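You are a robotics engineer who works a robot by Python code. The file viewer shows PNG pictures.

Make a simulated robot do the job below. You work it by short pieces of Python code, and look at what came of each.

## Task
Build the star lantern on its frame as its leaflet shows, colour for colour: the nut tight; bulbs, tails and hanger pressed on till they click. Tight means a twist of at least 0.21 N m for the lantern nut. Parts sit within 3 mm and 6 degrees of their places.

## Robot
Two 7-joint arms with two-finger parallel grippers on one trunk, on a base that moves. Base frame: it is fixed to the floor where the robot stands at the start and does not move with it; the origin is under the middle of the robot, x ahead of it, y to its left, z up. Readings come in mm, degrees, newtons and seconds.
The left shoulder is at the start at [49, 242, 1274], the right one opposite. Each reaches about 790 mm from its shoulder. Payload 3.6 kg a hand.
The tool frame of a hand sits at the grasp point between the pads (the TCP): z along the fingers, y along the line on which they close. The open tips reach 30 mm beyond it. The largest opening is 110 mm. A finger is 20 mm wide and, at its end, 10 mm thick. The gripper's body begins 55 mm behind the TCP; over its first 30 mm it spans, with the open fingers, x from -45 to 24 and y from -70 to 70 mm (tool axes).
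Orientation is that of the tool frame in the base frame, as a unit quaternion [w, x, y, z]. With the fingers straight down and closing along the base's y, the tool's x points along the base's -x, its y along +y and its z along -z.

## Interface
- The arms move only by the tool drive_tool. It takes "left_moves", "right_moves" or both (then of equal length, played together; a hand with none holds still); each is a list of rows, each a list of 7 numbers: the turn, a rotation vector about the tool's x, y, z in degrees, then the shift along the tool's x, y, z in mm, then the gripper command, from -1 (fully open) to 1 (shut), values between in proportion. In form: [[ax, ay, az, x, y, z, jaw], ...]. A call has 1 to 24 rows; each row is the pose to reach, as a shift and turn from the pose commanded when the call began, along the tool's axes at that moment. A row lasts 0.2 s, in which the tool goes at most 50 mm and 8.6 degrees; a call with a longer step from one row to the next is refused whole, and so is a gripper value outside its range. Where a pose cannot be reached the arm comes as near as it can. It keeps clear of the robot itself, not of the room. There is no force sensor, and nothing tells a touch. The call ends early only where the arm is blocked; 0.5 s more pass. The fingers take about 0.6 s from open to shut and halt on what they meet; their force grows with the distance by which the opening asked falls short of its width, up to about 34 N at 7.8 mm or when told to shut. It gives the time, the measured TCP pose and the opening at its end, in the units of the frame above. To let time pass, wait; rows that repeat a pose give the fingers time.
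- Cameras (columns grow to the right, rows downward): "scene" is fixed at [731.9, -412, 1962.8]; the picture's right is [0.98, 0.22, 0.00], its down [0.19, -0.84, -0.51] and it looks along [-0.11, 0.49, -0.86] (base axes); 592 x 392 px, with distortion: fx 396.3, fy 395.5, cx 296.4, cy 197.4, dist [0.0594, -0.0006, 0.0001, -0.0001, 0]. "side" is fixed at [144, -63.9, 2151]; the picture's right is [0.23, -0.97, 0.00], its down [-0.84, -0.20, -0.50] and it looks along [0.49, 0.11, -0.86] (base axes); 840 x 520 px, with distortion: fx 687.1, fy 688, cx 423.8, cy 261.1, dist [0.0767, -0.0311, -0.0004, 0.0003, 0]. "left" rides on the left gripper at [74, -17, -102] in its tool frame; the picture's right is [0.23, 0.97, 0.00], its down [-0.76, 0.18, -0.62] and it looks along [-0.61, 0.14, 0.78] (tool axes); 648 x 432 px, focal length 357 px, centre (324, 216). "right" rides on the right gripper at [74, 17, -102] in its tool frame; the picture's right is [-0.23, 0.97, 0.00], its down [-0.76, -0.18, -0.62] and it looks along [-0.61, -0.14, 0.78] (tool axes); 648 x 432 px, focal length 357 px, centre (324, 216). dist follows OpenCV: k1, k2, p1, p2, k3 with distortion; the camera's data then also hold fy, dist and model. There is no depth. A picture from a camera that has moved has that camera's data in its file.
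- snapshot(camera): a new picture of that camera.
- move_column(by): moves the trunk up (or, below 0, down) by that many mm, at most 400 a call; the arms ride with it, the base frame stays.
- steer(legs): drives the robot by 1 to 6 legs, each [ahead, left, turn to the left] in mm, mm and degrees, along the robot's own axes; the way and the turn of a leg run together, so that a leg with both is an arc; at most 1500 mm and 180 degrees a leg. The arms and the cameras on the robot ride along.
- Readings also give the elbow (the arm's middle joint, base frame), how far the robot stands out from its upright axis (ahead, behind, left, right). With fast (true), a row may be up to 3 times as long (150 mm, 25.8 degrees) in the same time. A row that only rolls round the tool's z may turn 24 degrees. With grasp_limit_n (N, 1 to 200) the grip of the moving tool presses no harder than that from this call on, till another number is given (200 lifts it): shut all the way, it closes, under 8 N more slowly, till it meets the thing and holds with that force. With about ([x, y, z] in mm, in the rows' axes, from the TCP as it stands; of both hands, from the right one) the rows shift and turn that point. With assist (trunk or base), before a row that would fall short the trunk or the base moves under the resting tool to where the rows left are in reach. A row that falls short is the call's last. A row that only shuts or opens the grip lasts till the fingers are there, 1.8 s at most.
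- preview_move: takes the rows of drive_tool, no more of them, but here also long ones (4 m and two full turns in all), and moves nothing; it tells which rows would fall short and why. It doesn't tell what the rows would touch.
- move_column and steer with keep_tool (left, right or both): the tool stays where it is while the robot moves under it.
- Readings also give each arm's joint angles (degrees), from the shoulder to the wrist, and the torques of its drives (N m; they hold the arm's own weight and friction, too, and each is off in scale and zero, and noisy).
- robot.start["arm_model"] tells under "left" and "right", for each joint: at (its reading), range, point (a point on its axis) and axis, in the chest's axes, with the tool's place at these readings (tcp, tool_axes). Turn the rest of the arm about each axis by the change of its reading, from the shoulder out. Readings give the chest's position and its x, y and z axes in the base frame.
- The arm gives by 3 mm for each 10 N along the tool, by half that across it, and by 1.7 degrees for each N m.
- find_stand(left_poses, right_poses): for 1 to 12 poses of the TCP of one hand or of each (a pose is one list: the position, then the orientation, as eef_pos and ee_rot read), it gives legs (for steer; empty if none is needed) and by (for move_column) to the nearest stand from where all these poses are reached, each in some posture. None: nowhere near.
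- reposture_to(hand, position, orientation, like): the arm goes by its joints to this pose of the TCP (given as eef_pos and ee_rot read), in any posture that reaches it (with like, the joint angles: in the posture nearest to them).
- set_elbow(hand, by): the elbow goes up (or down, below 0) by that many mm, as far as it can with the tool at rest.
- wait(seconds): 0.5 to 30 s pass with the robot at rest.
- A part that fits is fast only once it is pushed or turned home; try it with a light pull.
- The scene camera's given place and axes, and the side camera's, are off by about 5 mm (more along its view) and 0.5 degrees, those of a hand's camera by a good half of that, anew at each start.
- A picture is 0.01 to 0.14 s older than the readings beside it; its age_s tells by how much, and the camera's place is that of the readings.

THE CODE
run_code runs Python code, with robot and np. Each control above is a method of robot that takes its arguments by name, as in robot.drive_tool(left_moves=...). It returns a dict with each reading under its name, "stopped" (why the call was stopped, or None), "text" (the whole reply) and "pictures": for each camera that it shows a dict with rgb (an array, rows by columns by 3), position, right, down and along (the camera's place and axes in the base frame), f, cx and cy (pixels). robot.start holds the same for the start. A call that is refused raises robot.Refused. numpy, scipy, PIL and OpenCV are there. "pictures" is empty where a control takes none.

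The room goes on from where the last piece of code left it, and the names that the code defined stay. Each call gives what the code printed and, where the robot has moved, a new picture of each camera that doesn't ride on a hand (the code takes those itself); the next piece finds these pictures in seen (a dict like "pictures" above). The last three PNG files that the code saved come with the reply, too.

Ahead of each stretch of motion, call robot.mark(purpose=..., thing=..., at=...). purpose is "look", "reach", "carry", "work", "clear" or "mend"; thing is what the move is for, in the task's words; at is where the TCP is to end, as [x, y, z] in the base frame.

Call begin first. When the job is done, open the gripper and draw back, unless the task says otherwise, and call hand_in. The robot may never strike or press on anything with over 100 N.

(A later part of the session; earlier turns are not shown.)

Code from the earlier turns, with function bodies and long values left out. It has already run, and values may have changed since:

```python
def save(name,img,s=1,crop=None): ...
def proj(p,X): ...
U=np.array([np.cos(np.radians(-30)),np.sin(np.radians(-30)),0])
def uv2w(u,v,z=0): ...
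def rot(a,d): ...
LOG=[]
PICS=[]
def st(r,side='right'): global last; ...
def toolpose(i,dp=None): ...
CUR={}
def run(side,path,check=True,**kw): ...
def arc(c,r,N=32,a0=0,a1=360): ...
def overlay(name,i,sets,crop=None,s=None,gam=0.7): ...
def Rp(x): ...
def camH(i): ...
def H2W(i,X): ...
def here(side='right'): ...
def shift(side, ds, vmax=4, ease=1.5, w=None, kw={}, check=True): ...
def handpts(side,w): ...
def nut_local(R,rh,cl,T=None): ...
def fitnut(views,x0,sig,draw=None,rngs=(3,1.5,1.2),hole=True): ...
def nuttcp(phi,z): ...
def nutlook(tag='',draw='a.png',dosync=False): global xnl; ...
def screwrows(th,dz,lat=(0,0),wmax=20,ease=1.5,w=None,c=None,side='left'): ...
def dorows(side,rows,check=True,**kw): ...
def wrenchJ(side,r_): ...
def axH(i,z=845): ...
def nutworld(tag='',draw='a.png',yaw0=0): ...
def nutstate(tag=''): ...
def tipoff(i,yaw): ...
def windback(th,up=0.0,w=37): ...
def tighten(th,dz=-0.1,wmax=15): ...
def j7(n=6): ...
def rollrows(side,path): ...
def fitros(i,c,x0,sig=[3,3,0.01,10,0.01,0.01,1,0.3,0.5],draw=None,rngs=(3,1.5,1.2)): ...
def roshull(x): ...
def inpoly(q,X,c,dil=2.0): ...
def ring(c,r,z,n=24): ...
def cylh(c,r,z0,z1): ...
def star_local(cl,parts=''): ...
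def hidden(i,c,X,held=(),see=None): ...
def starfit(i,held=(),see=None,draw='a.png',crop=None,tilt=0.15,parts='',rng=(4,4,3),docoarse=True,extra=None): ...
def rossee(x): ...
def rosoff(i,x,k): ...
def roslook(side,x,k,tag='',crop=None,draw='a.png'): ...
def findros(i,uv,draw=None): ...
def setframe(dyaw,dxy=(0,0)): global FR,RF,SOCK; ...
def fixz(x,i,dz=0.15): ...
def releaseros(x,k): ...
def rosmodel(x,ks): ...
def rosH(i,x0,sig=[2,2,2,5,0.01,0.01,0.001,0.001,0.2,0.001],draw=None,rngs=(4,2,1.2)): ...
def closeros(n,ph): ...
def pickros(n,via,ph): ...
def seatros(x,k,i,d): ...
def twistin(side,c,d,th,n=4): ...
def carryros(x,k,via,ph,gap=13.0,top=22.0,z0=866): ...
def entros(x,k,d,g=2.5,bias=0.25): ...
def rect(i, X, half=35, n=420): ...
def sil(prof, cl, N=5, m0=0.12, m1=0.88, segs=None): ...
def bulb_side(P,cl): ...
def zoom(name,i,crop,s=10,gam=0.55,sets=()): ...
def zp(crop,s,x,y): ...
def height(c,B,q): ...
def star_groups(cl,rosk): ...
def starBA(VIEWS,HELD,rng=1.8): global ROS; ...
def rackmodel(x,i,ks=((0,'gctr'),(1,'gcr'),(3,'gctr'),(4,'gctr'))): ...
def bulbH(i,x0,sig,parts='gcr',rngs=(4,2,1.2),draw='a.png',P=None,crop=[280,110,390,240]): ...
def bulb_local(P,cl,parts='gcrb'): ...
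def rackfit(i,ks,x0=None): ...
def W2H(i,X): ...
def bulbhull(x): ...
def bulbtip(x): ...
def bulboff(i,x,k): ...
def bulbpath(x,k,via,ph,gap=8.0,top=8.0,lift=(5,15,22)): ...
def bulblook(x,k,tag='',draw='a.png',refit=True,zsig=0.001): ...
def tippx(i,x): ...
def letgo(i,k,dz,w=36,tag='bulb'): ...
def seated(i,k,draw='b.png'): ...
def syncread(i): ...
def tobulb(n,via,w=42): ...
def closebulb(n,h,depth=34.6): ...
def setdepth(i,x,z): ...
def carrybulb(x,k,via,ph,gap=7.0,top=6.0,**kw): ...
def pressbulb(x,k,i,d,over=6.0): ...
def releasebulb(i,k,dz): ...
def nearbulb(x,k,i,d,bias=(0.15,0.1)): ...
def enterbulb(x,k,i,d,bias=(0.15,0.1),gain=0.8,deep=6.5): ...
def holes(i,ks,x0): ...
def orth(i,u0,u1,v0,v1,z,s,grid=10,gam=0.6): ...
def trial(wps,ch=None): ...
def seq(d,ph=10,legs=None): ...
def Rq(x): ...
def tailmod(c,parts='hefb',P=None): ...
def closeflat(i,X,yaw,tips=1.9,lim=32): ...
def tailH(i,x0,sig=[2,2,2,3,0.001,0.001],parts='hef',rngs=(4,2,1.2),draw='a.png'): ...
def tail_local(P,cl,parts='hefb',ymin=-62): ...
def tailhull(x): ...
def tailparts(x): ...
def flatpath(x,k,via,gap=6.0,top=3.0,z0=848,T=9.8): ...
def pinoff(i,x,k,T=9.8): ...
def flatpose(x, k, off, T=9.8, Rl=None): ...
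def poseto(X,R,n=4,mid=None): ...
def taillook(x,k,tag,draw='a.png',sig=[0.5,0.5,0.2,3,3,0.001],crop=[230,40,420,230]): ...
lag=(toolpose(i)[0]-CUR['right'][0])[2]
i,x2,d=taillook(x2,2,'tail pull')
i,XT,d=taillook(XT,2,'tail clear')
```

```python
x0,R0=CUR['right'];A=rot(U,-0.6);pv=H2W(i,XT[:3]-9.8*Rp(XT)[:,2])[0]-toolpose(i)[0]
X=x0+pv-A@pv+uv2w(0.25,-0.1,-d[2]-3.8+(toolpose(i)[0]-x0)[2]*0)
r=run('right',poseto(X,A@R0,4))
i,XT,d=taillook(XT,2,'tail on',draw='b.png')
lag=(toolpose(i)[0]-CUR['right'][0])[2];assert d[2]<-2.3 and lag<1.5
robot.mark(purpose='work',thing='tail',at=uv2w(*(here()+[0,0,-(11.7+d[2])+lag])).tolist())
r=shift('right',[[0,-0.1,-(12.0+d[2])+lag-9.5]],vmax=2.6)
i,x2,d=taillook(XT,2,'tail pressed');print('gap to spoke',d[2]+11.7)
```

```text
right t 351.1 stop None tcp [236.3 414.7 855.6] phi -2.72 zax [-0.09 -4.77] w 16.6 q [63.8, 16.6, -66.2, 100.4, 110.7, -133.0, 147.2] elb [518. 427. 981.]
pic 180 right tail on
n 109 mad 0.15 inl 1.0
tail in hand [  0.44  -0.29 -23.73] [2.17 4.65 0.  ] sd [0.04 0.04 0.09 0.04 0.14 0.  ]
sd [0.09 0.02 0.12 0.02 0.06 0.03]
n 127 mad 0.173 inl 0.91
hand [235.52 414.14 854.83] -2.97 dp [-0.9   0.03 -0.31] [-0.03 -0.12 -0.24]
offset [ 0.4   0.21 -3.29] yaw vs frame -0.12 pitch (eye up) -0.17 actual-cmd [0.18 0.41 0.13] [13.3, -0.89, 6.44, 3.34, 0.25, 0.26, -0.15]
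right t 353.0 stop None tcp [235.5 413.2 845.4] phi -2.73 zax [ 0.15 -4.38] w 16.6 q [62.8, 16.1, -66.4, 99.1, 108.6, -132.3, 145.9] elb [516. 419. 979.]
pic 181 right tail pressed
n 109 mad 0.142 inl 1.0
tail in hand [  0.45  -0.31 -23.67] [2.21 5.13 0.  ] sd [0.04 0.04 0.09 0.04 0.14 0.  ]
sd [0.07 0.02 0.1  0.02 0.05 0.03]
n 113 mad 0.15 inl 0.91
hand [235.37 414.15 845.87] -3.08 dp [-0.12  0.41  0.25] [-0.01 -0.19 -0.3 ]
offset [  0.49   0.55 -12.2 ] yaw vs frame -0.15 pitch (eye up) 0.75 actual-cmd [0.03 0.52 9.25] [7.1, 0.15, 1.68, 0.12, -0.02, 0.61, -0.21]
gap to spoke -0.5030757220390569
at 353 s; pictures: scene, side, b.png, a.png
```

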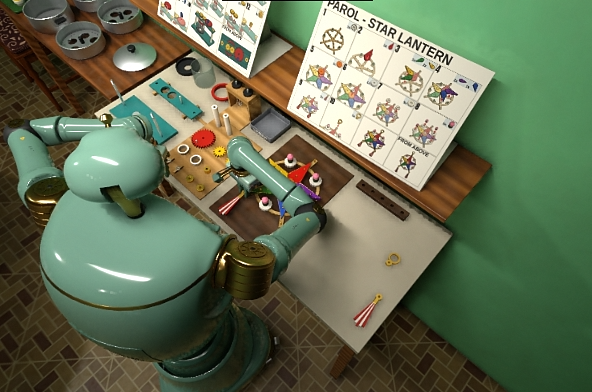

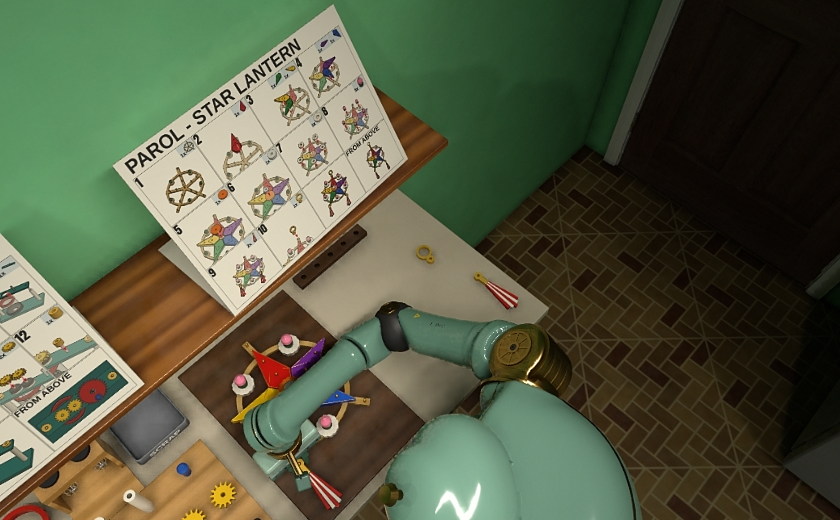

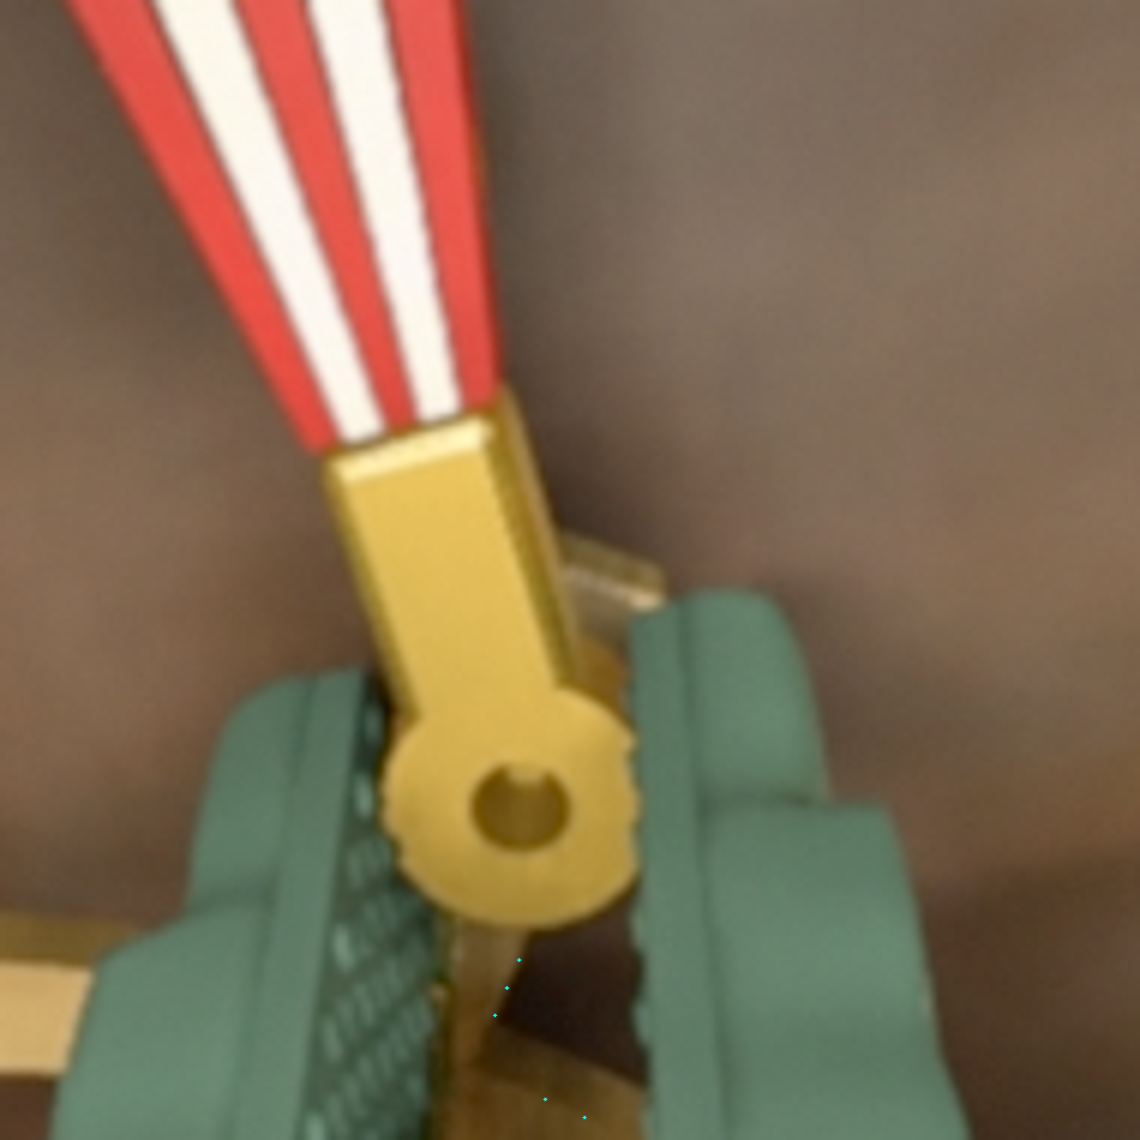

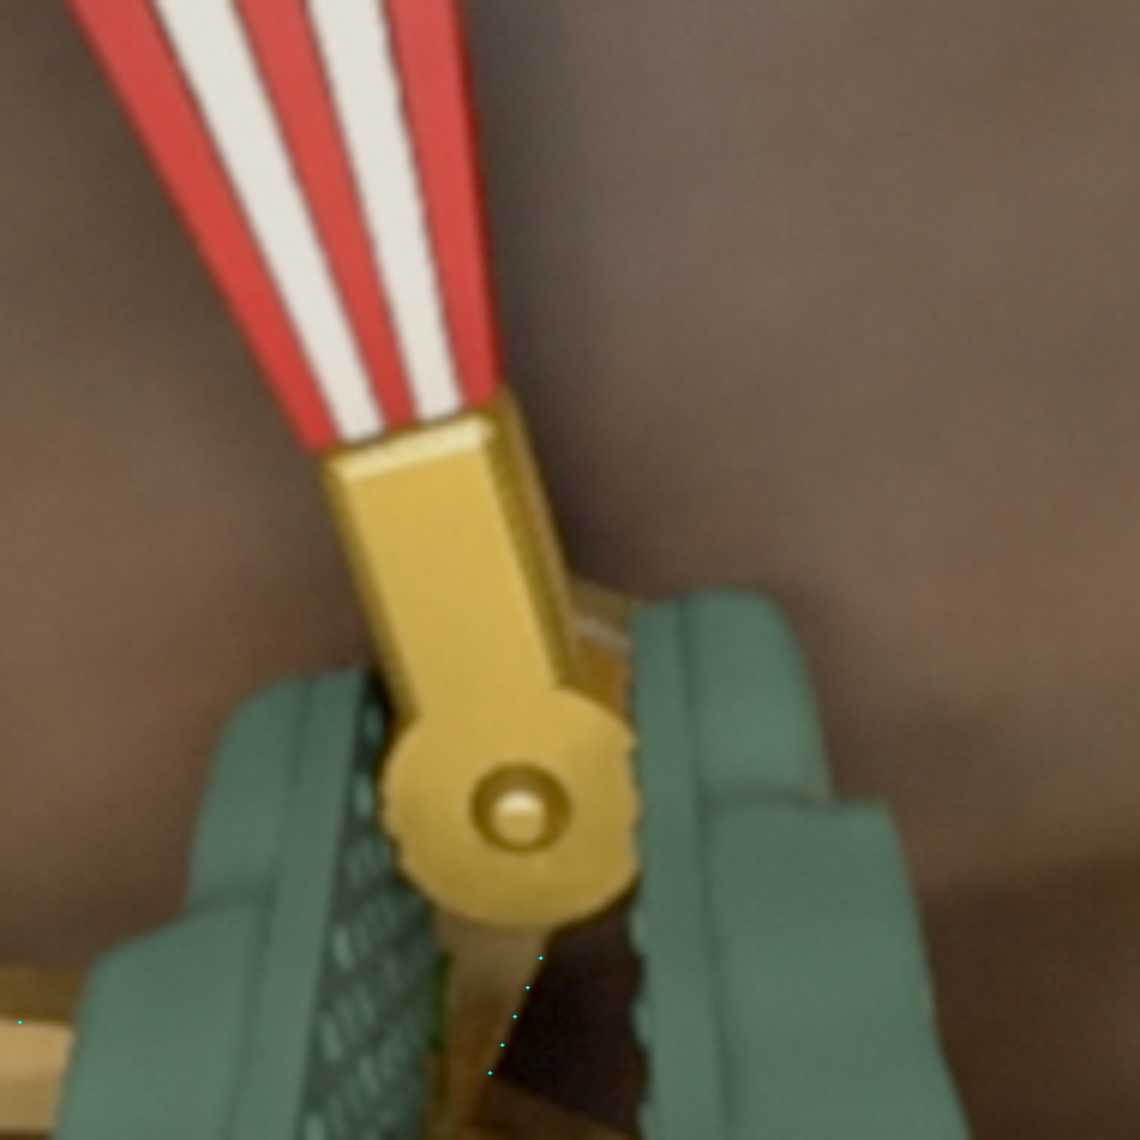

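```python
lag=(toolpose(i)[0]-CUR['right'][0])[2]
robot.mark(purpose='work',thing='tail',at=uv2w(*(here()+[0,0,lag+2])).tolist())
r=shift('right',[[0,0,lag+2.4]],vmax=3.0)
i,x2,d=taillook(x2,2,'tail pull');print('gap to spoke',d[2]+11.7)
```

```text
right t 354.6 stop None tcp [235.1 413.2 848.6] phi -2.73 zax [ 0.07 -4.73] w 16.6 q [63.2, 16.6, -66.6, 99.9, 109.3, -131.9, 146.1] elb [519. 423. 980.]
pic 182 right tail pull
n 109 mad 0.136 inl 1.0
tail in hand [  0.43  -0.36 -23.71] [2.2  4.95 0.  ] sd [0.04 0.04 0.09 0.03 0.14 0.  ]
sd [0.09 0.02 0.11 0.02 0.06 0.03]
n 114 mad 0.151 inl 0.9
hand [235.32 414.05 848.57] -3.04 dp [-0.59  0.56  0.08] [-0.05 -0.03 -0.26]
offset [ 0.22  0.12 -9.52] yaw vs frame -0.14 pitch (eye up) 0.16 actual-cmd [-0.01  0.42  0.31] [13.99, -1.85, 6.93, 3.88, 0.57, 0.53, -0.19]
gap to spoke 2.1831363561581156
at 355 s; pictures: scene, side, a.png
```

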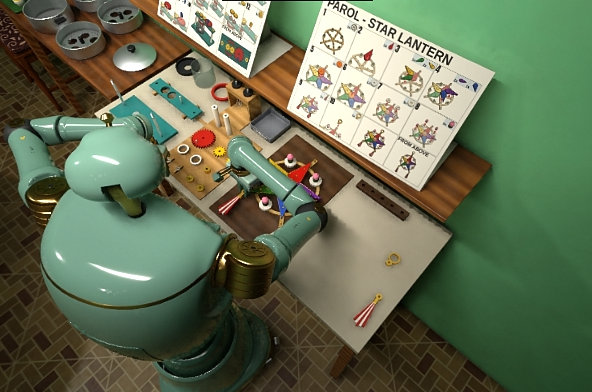

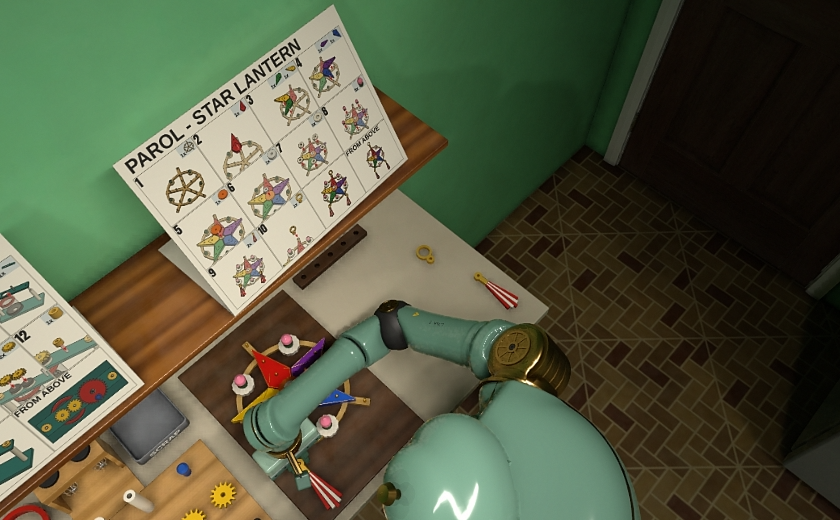

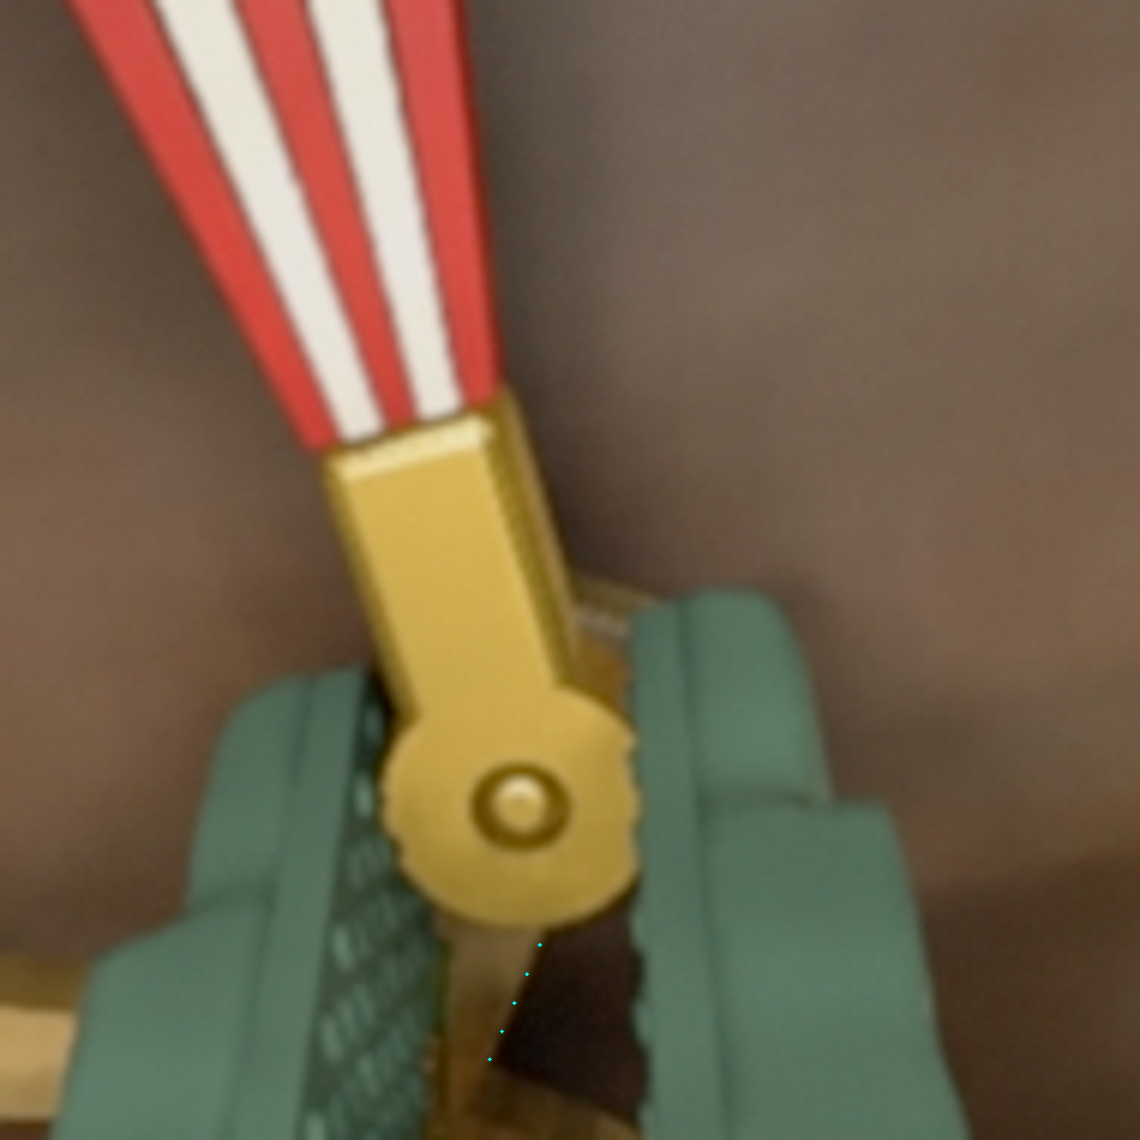

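```python
XT=x2
for j in(-6,-3,-2):
    r_=LOG[j];print(r_['t'],r_['right_joint torques'])
print(wrenchJ('right',last).round(3))
robot.mark(purpose='work',thing='tail',at=uv2w(*(here()+[0,0,-d[2]+16])).tolist())
r=shift('right',[[0,0,-d[2]+16.0]],vmax=7.0)
i,XT,d=taillook(XT,2,'tail clear');save('b.png',PICS[i]['rgb'],s=6,crop=[250,60,400,230])
```

```text
347.6 [9.58, -1.1, 3.52, 0.79, 0.11, 0.48, -0.19]
351.1 [13.3, -0.89, 6.44, 3.34, 0.25, 0.26, -0.15]
353.0 [7.1, 0.15, 1.68, 0.12, -0.02, 0.61, -0.21]
[[-0.117  0.367 -0.108 -0.066  0.016 -0.098 -0.   ]
 [ 0.282  0.328  0.176 -0.204 -0.182 -0.132 -0.   ]
 [ 0.351 -0.122  0.255  0.16   0.015  0.011  0.   ]
 [ 0.924  0.23  -0.03   0.175 -0.964 -0.695  0.   ]
 [ 0.384 -0.554  0.817  0.571 -0.065  0.473 -0.084]
 [-0.    -0.8   -0.575  0.802  0.257 -0.542 -0.996]]
right t 356.1 stop None tcp [235.4 413.3 874.9] phi -2.72 zax [-0.15 -4.87] w 16.6 q [67.0, 17.1, -67.0, 101.5, 114.9, -133.8, 149.8] elb [516. 434. 996.]
pic 183 right tail clear
n 108 mad 0.146 inl 0.98
tail in hand [  0.46  -0.27 -23.84] [2.24 5.22 0.  ] sd [0.05 0.04 0.1  0.04 0.15 0.  ]
sd [0.09 0.03 0.1  0.03 0.06 0.04]
n 224 mad 0.228 inl 0.94
hand [234.64 414.04 874.1 ] -3.22 dp [-1.04  0.91 -0.14] [-0.13 -0.2  -0.49]
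offset [-0.44  0.12 15.88] yaw vs frame -0.28 pitch (eye up) 0.22 actual-cmd [-0.69  0.41  0.32] [14.68, -0.58, 7.27, 2.45, 0.0, 0.04, -0.2]
at 356 s; pictures: scene, side, a.png, b.png
```

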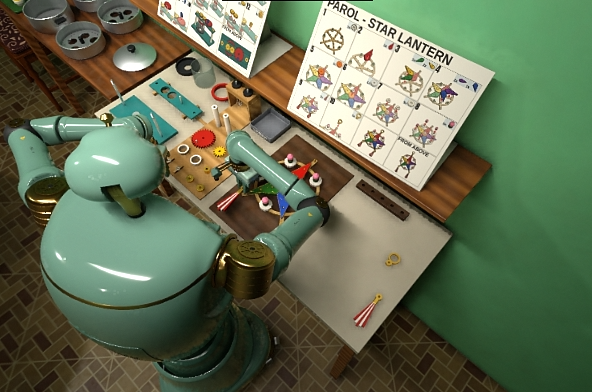

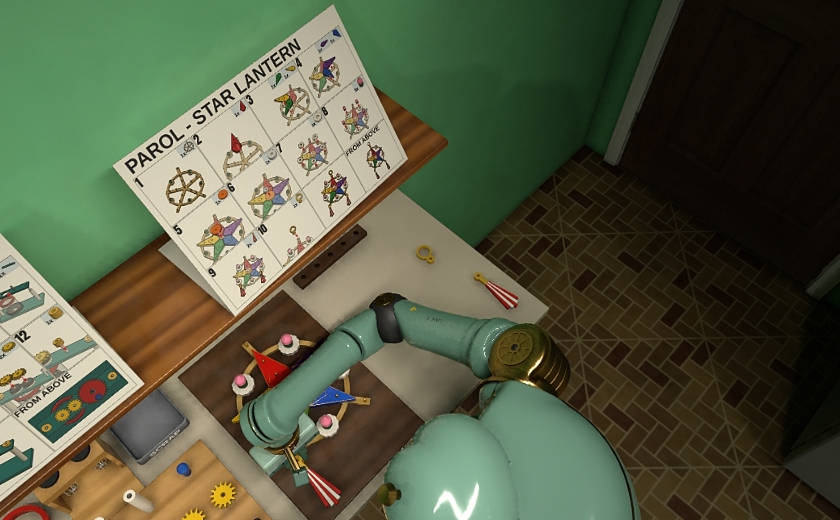

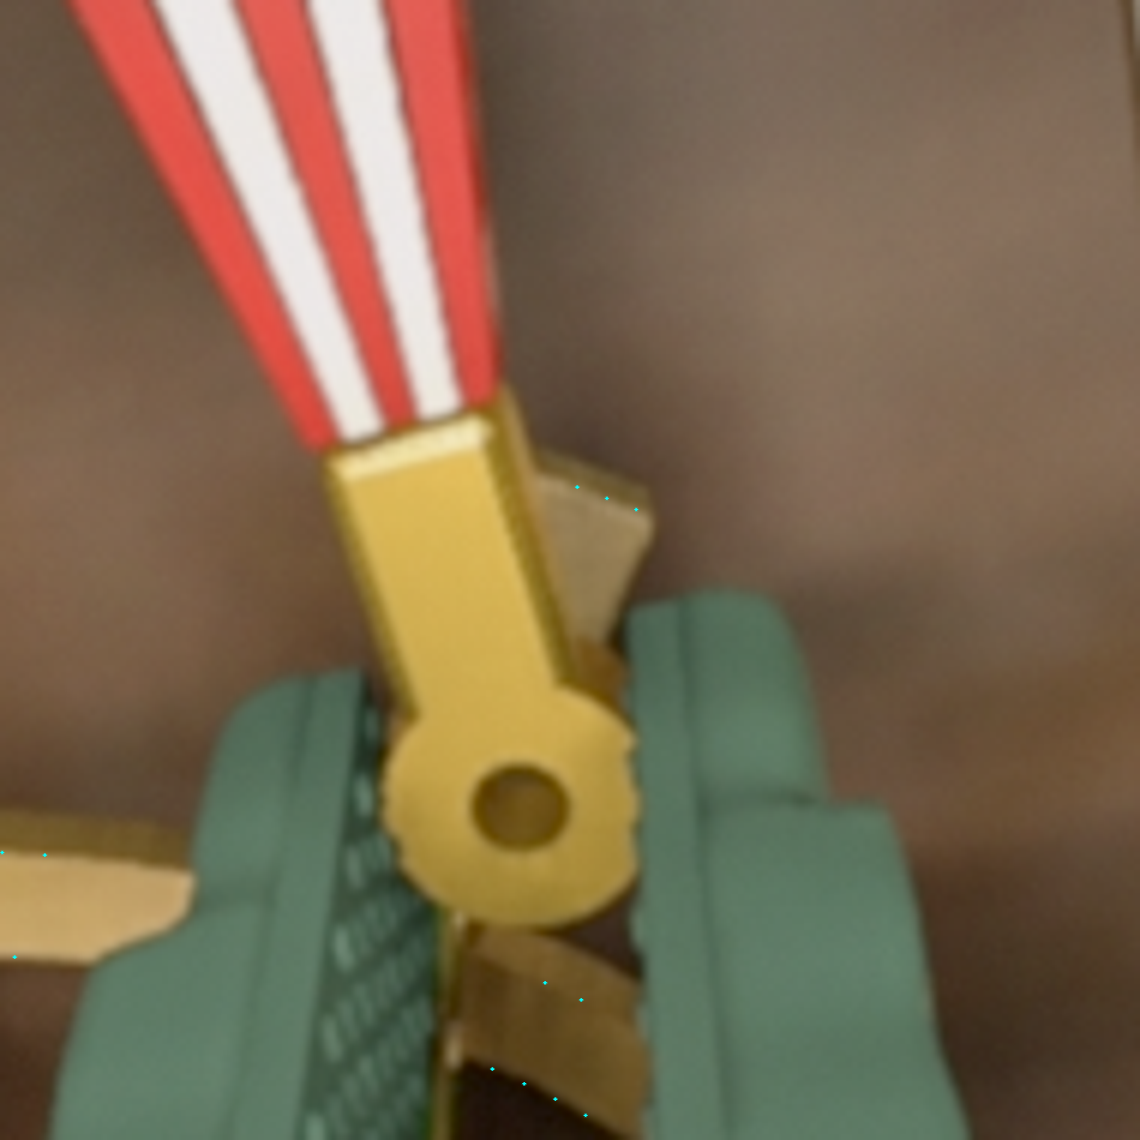

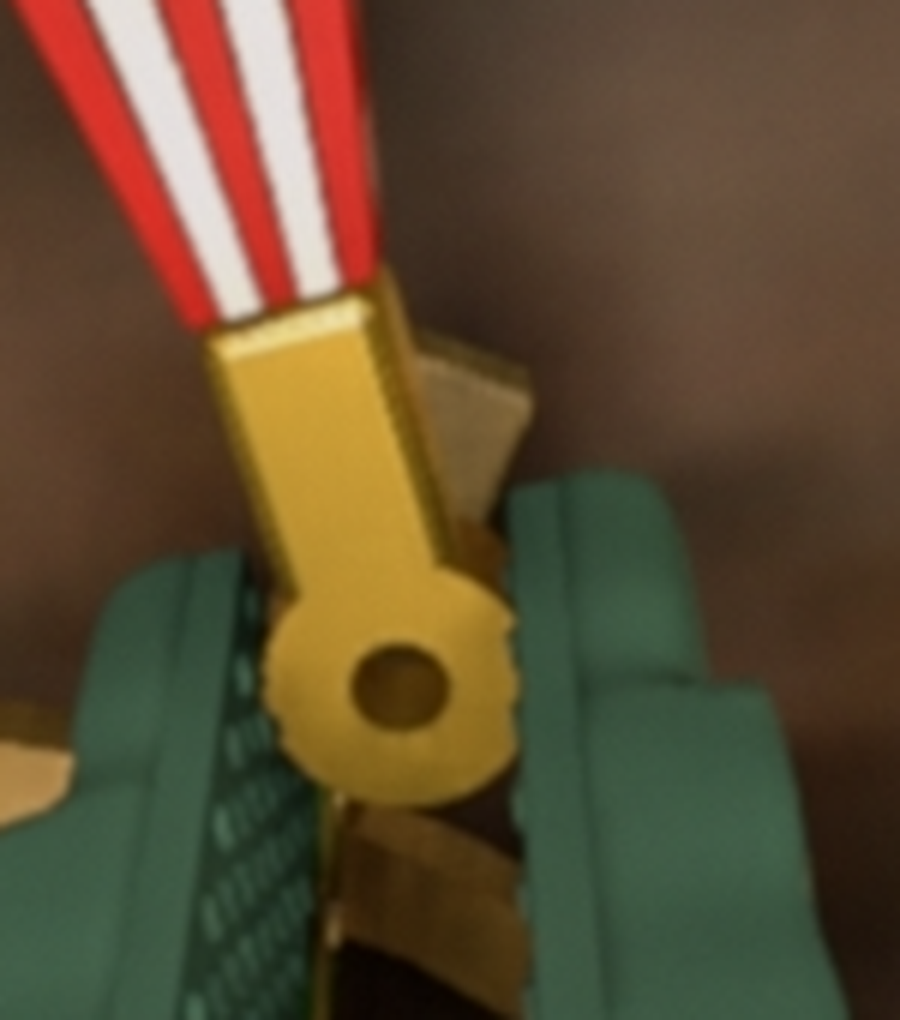

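```python
robot.mark(purpose='work',thing='tail',at=uv2w(*(here()+[0,0,-28])).tolist())
r=shift('right',[[0.1,-0.15,-d[2]+2.0],[0.1,-0.15,-d[2]-3.8]],vmax=4.0)
i,XT,d=taillook(XT,2,'tail on',draw='b.png')
lag=(toolpose(i)[0]-CUR['right'][0])[2];assert d[2]<-2.0 and lag<1.8
r=shift('right',[[0,-0.1,-(12.0+d[2])+lag-14.5]],vmax=2.8)
i,x2,d=taillook(XT,2,'tail pressed');print('gap to spoke',d[2]+11.7)
```

```text
right t 357.8 stop None tcp [236.6 413.5 854.4] phi -2.72 zax [-0.05 -4.93] w 16.6 q [63.9, 16.8, -66.6, 100.2, 110.5, -132.2, 146.6] elb [518. 426. 985.]
pic 184 right tail on
n 109 mad 0.152 inl 0.99
tail in hand [  0.47  -0.3  -23.82] [2.21 5.02 0.  ] sd [0.04 0.04 0.09 0.04 0.15 0.  ]
sd [0.12 0.03 0.16 0.03 0.08 0.04]
n 126 mad 0.288 inl 0.92
hand [235.16 414.2  853.39] -3.14 dp [-1.24  0.63 -0.27] [-0.03 -0.11 -0.4 ]
offset [ 0.07  0.26 -4.81] yaw vs frame -0.24 pitch (eye up) 0.09 actual-cmd [-0.27  0.72 -0.72] [14.06, -0.66, 7.36, 2.96, -0.08, 0.16, -0.2]
right t 360.0 stop None tcp [234.4 413.8 845.5] phi -2.74 zax [ 0.58 -4.11] w 16.6 q [62.5, 15.9, -66.1, 99.0, 108.6, -133.2, 146.2] elb [519. 423. 976.]
pic 185 right tail pressed
n 109 mad 0.148 inl 1.0
tail in hand [  0.45  -0.31 -23.68] [2.23 5.38 0.  ] sd [0.04 0.04 0.1  0.04 0.14 0.  ]
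sd [0.09 0.02 0.11 0.02 0.06 0.03]
n 111 mad 0.166 inl 0.91
hand [235.04 413.99 845.89] -3.11 dp [-0.47  0.32  0.33] [-0.18  0.16 -0.29]
offset [  0.16   0.49 -12.19] yaw vs frame -0.16 pitch (eye up) 1.1 actual-cmd [-0.39  0.6  14.18] [2.15, 0.56, -1.86, -2.94, -0.45, 0.68, -0.25]
gap to spoke -0.4948799129215331
at 360 s; pictures: scene, side, b.png, a.png
```

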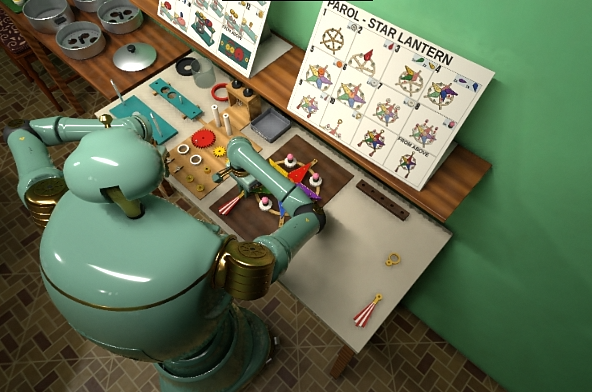

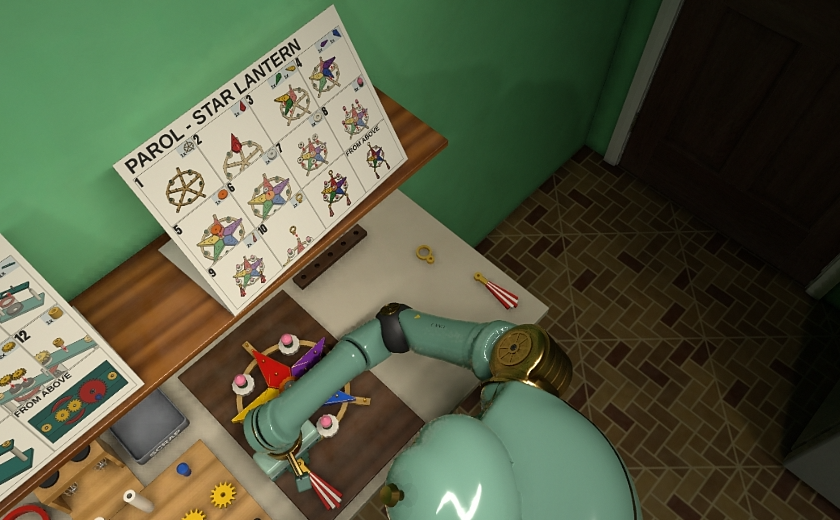

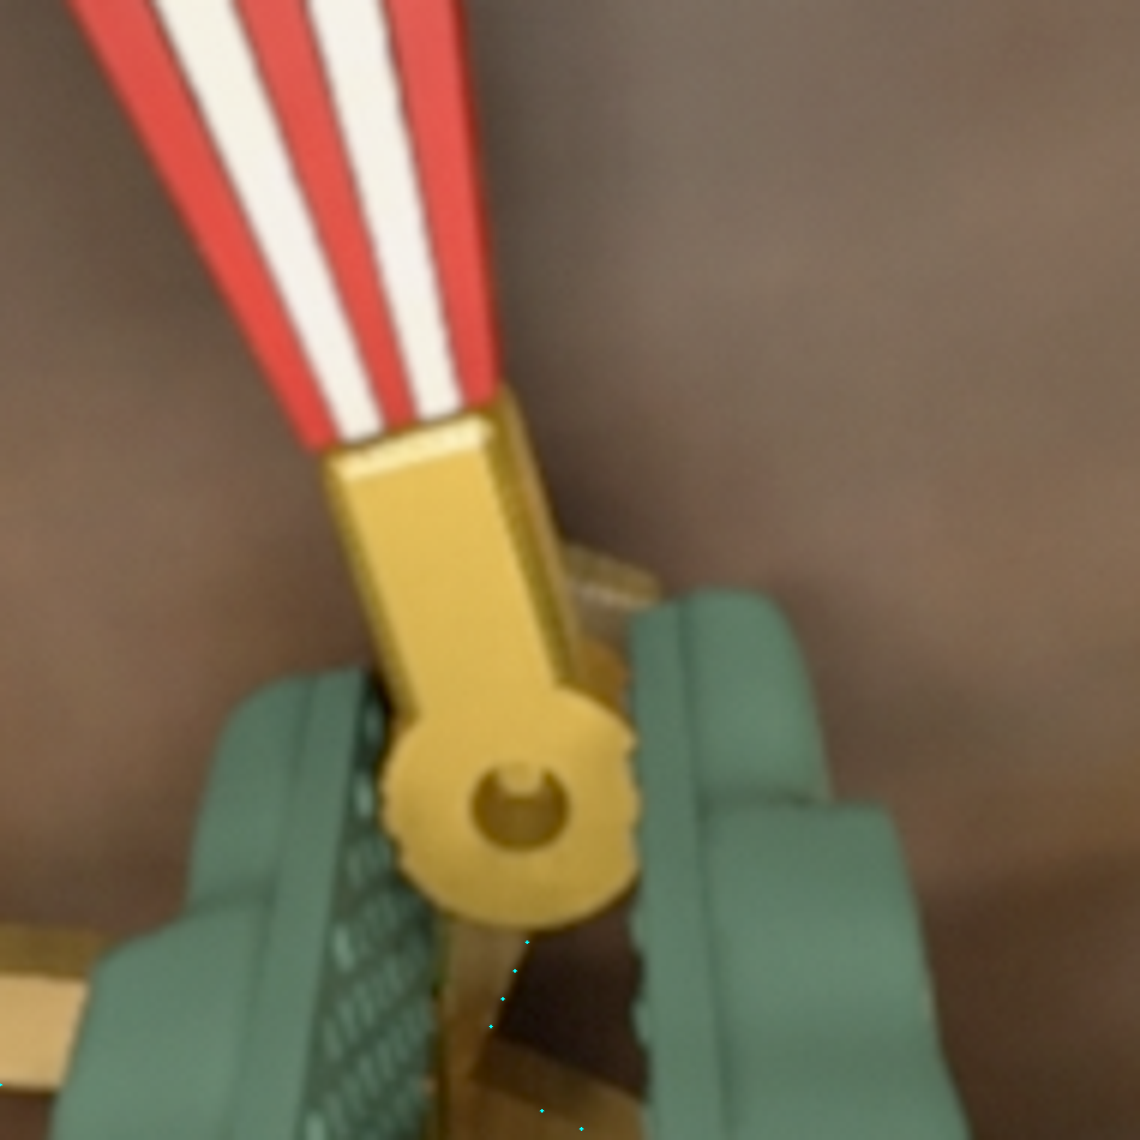

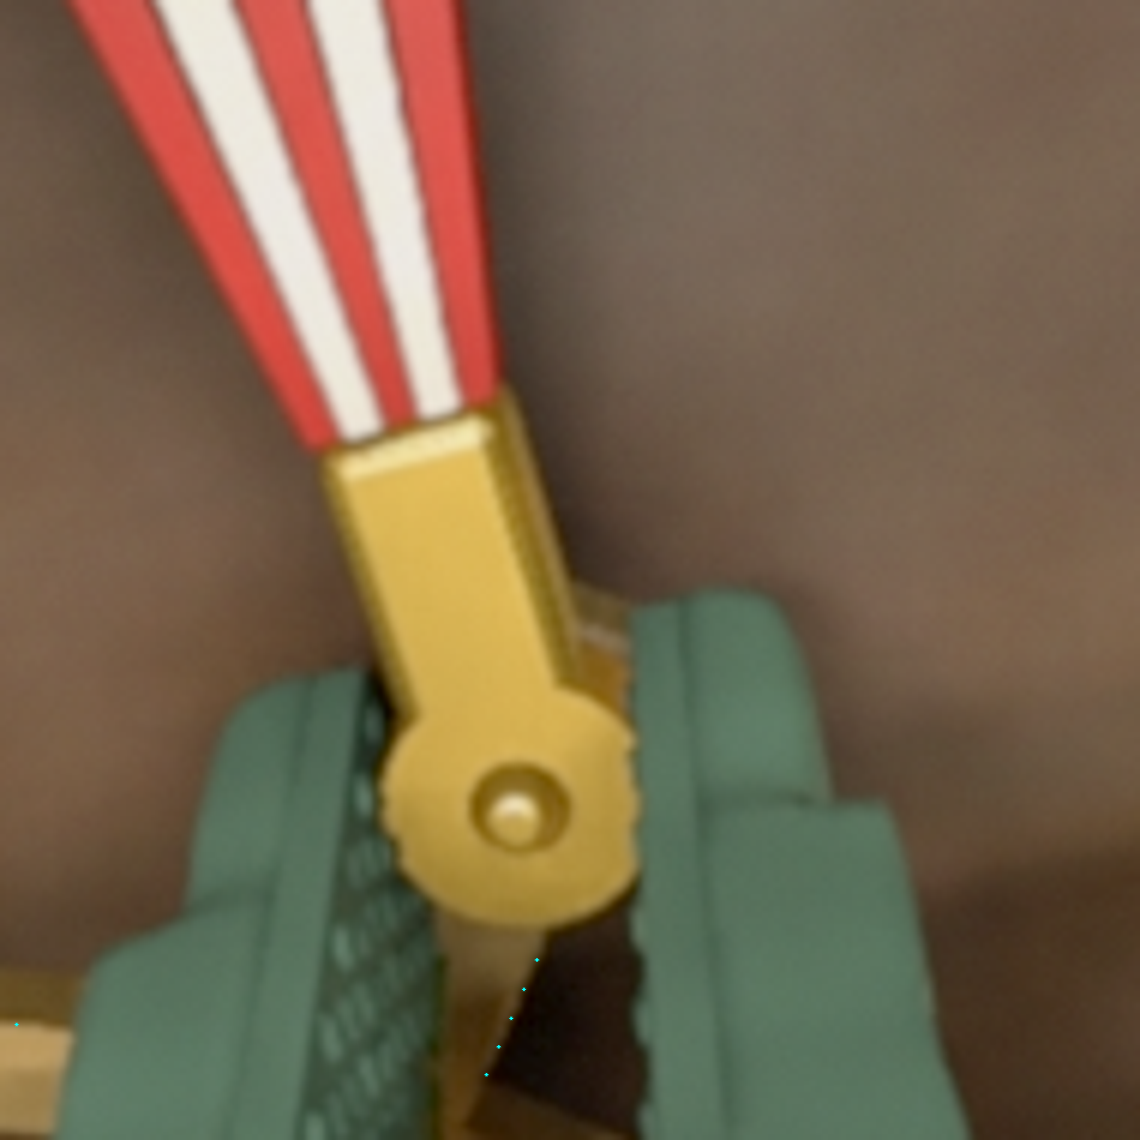

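```python
lag=(toolpose(i)[0]-CUR['right'][0])[2]
robot.mark(purpose='work',thing='tail',at=uv2w(*(here()+[0,0,lag+1])).tolist())
r=shift('right',[[0,0,lag+1.3]],vmax=3.0)
i,x2,d=taillook(x2,2,'tail pull');print('gap to spoke',d[2]+11.7)
```

```text
right t 361.7 stop None tcp [235.3 412.6 847.7] phi -2.82 zax [-0.06 -4.93] w 16.6 q [62.9, 16.4, -66.2, 99.7, 109.3, -132.4, 146.1] elb [516. 422. 981.]
pic 186 right tail pull
n 109 mad 0.156 inl 0.99
tail in hand [  0.46  -0.35 -23.7 ] [2.21 5.14 0.  ] sd [0.04 0.04 0.09 0.04 0.14 0.  ]
sd [0.09 0.02 0.11 0.02 0.05 0.03]
n 111 mad 0.155 inl 0.9
hand [235.05 414.09 847.18] -2.97 dp [-0.61  0.54 -0.42] [ 0.03 -0.14 -0.17]
offset [ -0.     0.19 -10.9 ] yaw vs frame -0.06 pitch (eye up) 0.29 actual-cmd [-0.39  0.71 -0.01] [14.63, -2.32, 6.93, 3.68, 0.28, 0.38, -0.15]
gap to spoke 0.7951001128717508
at 362 s; pictures: scene, side, a.png
```

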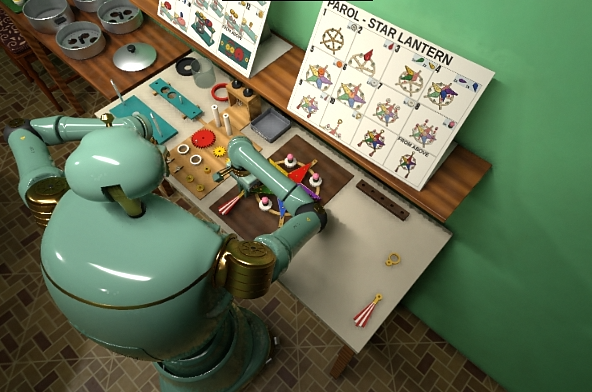

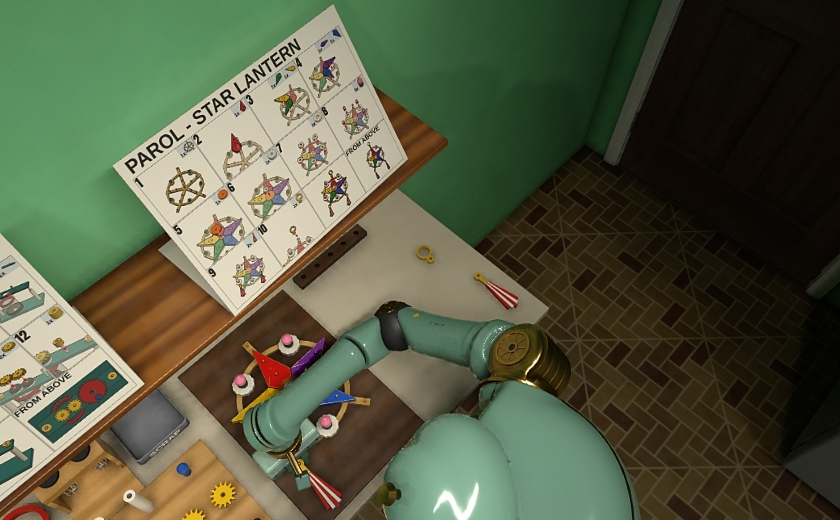

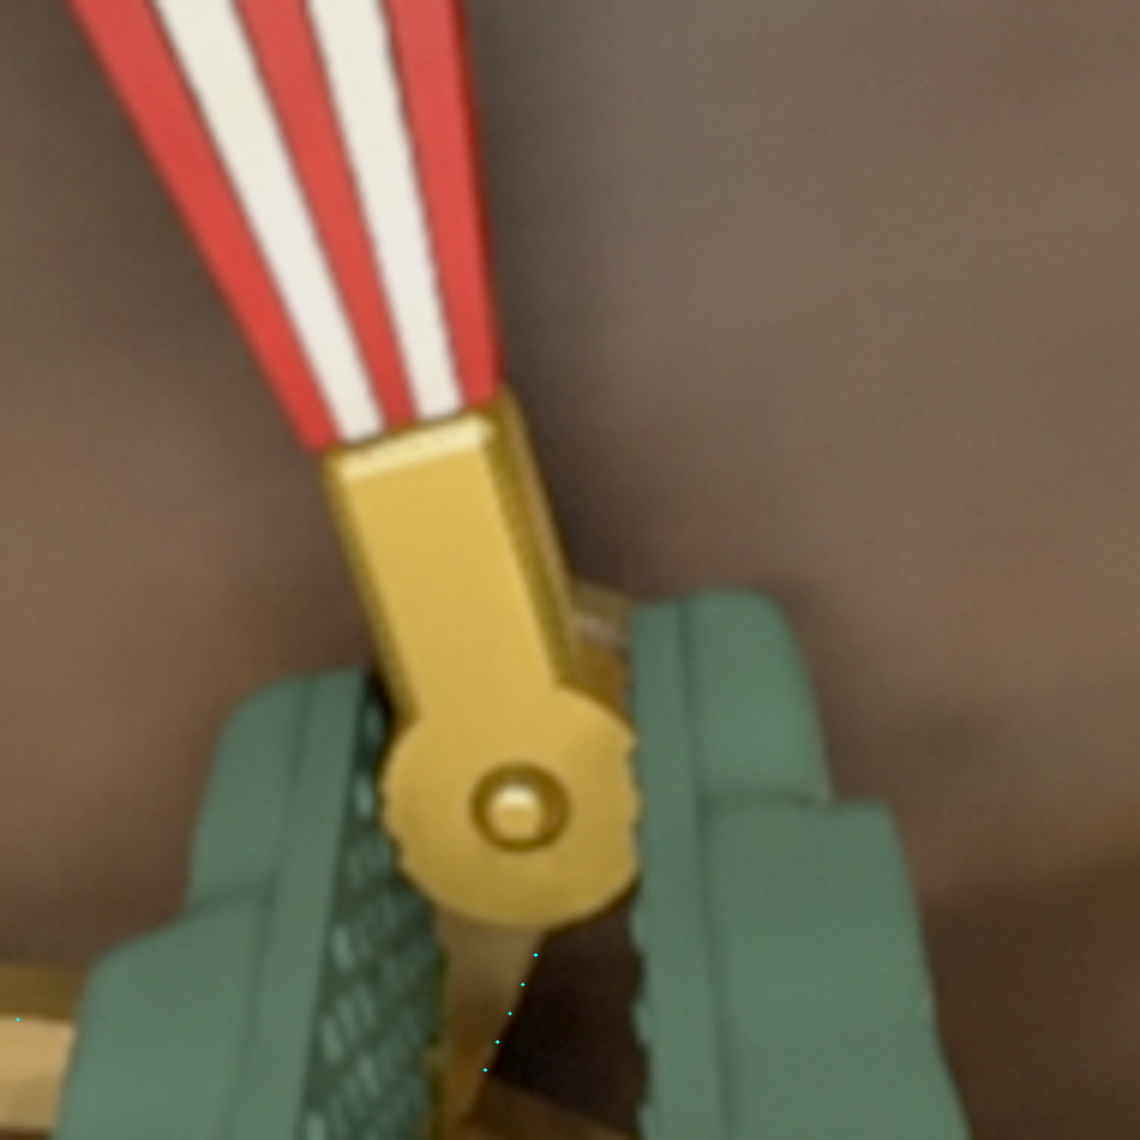

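```python
XT=x2
def dbg(j,x,name,crop=[280,120,370,210]):
    c=camH(j);R=Rq(x);sets=[]
    for T,col in((0,(0,255,255)),(8,(0,255,0)),(10,(255,0,255)),(12,(255,255,255))):
        sets.append((proj(c,x[:3]+arc([0,0,-T],8.9,14,150,235)[0]@R.T),col))
    h=PICS[j]['w']/2
    for z,col in((-30,(255,0,0)),(-33,(0,0,255))):
        sets.append((proj(c,np.array([uv2w(0.2+s*(h+t_),-10,z) for s in(-1,1) for t_ in np.arange(0,9.1,1.5)])),col))
    overlay(name,j,sets,crop=crop,s=13)
x173=tailH(173,np.r_[uv2w(0.33,-0.24,-23.03),0,0,0],parts='hefn',rngs=(2,1.2),draw=None)
dbg(173,x173,'a.png');dbg(186,XT,'b.png')
for r_ in LOG:
    if 337<r_['t']<341: print(r_['t'],r_['right_joint torques'])
print(wrenchJ('right',[r_ for r_ in LOG if 339<r_['t']<341][0])[2].round(3))
```

```text
n 109 mad 0.155 inl 0.96
tail in hand [  0.33  -0.23 -23.06] [0.02 0.   0.  ] sd [0.04 0.04 0.1  0.03 0.   0.  ]
338.4 [8.16, 12.93, 8.24, 0.43, -0.24, -0.12, -0.16]
339.8 [6.78, 11.61, 7.1, 0.49, 0.04, 0.23, -0.18]
[ 0.303  0.266  0.298  0.041 -0.001 -0.    -0.   ]
at 362 s; pictures: a.png, b.png
```

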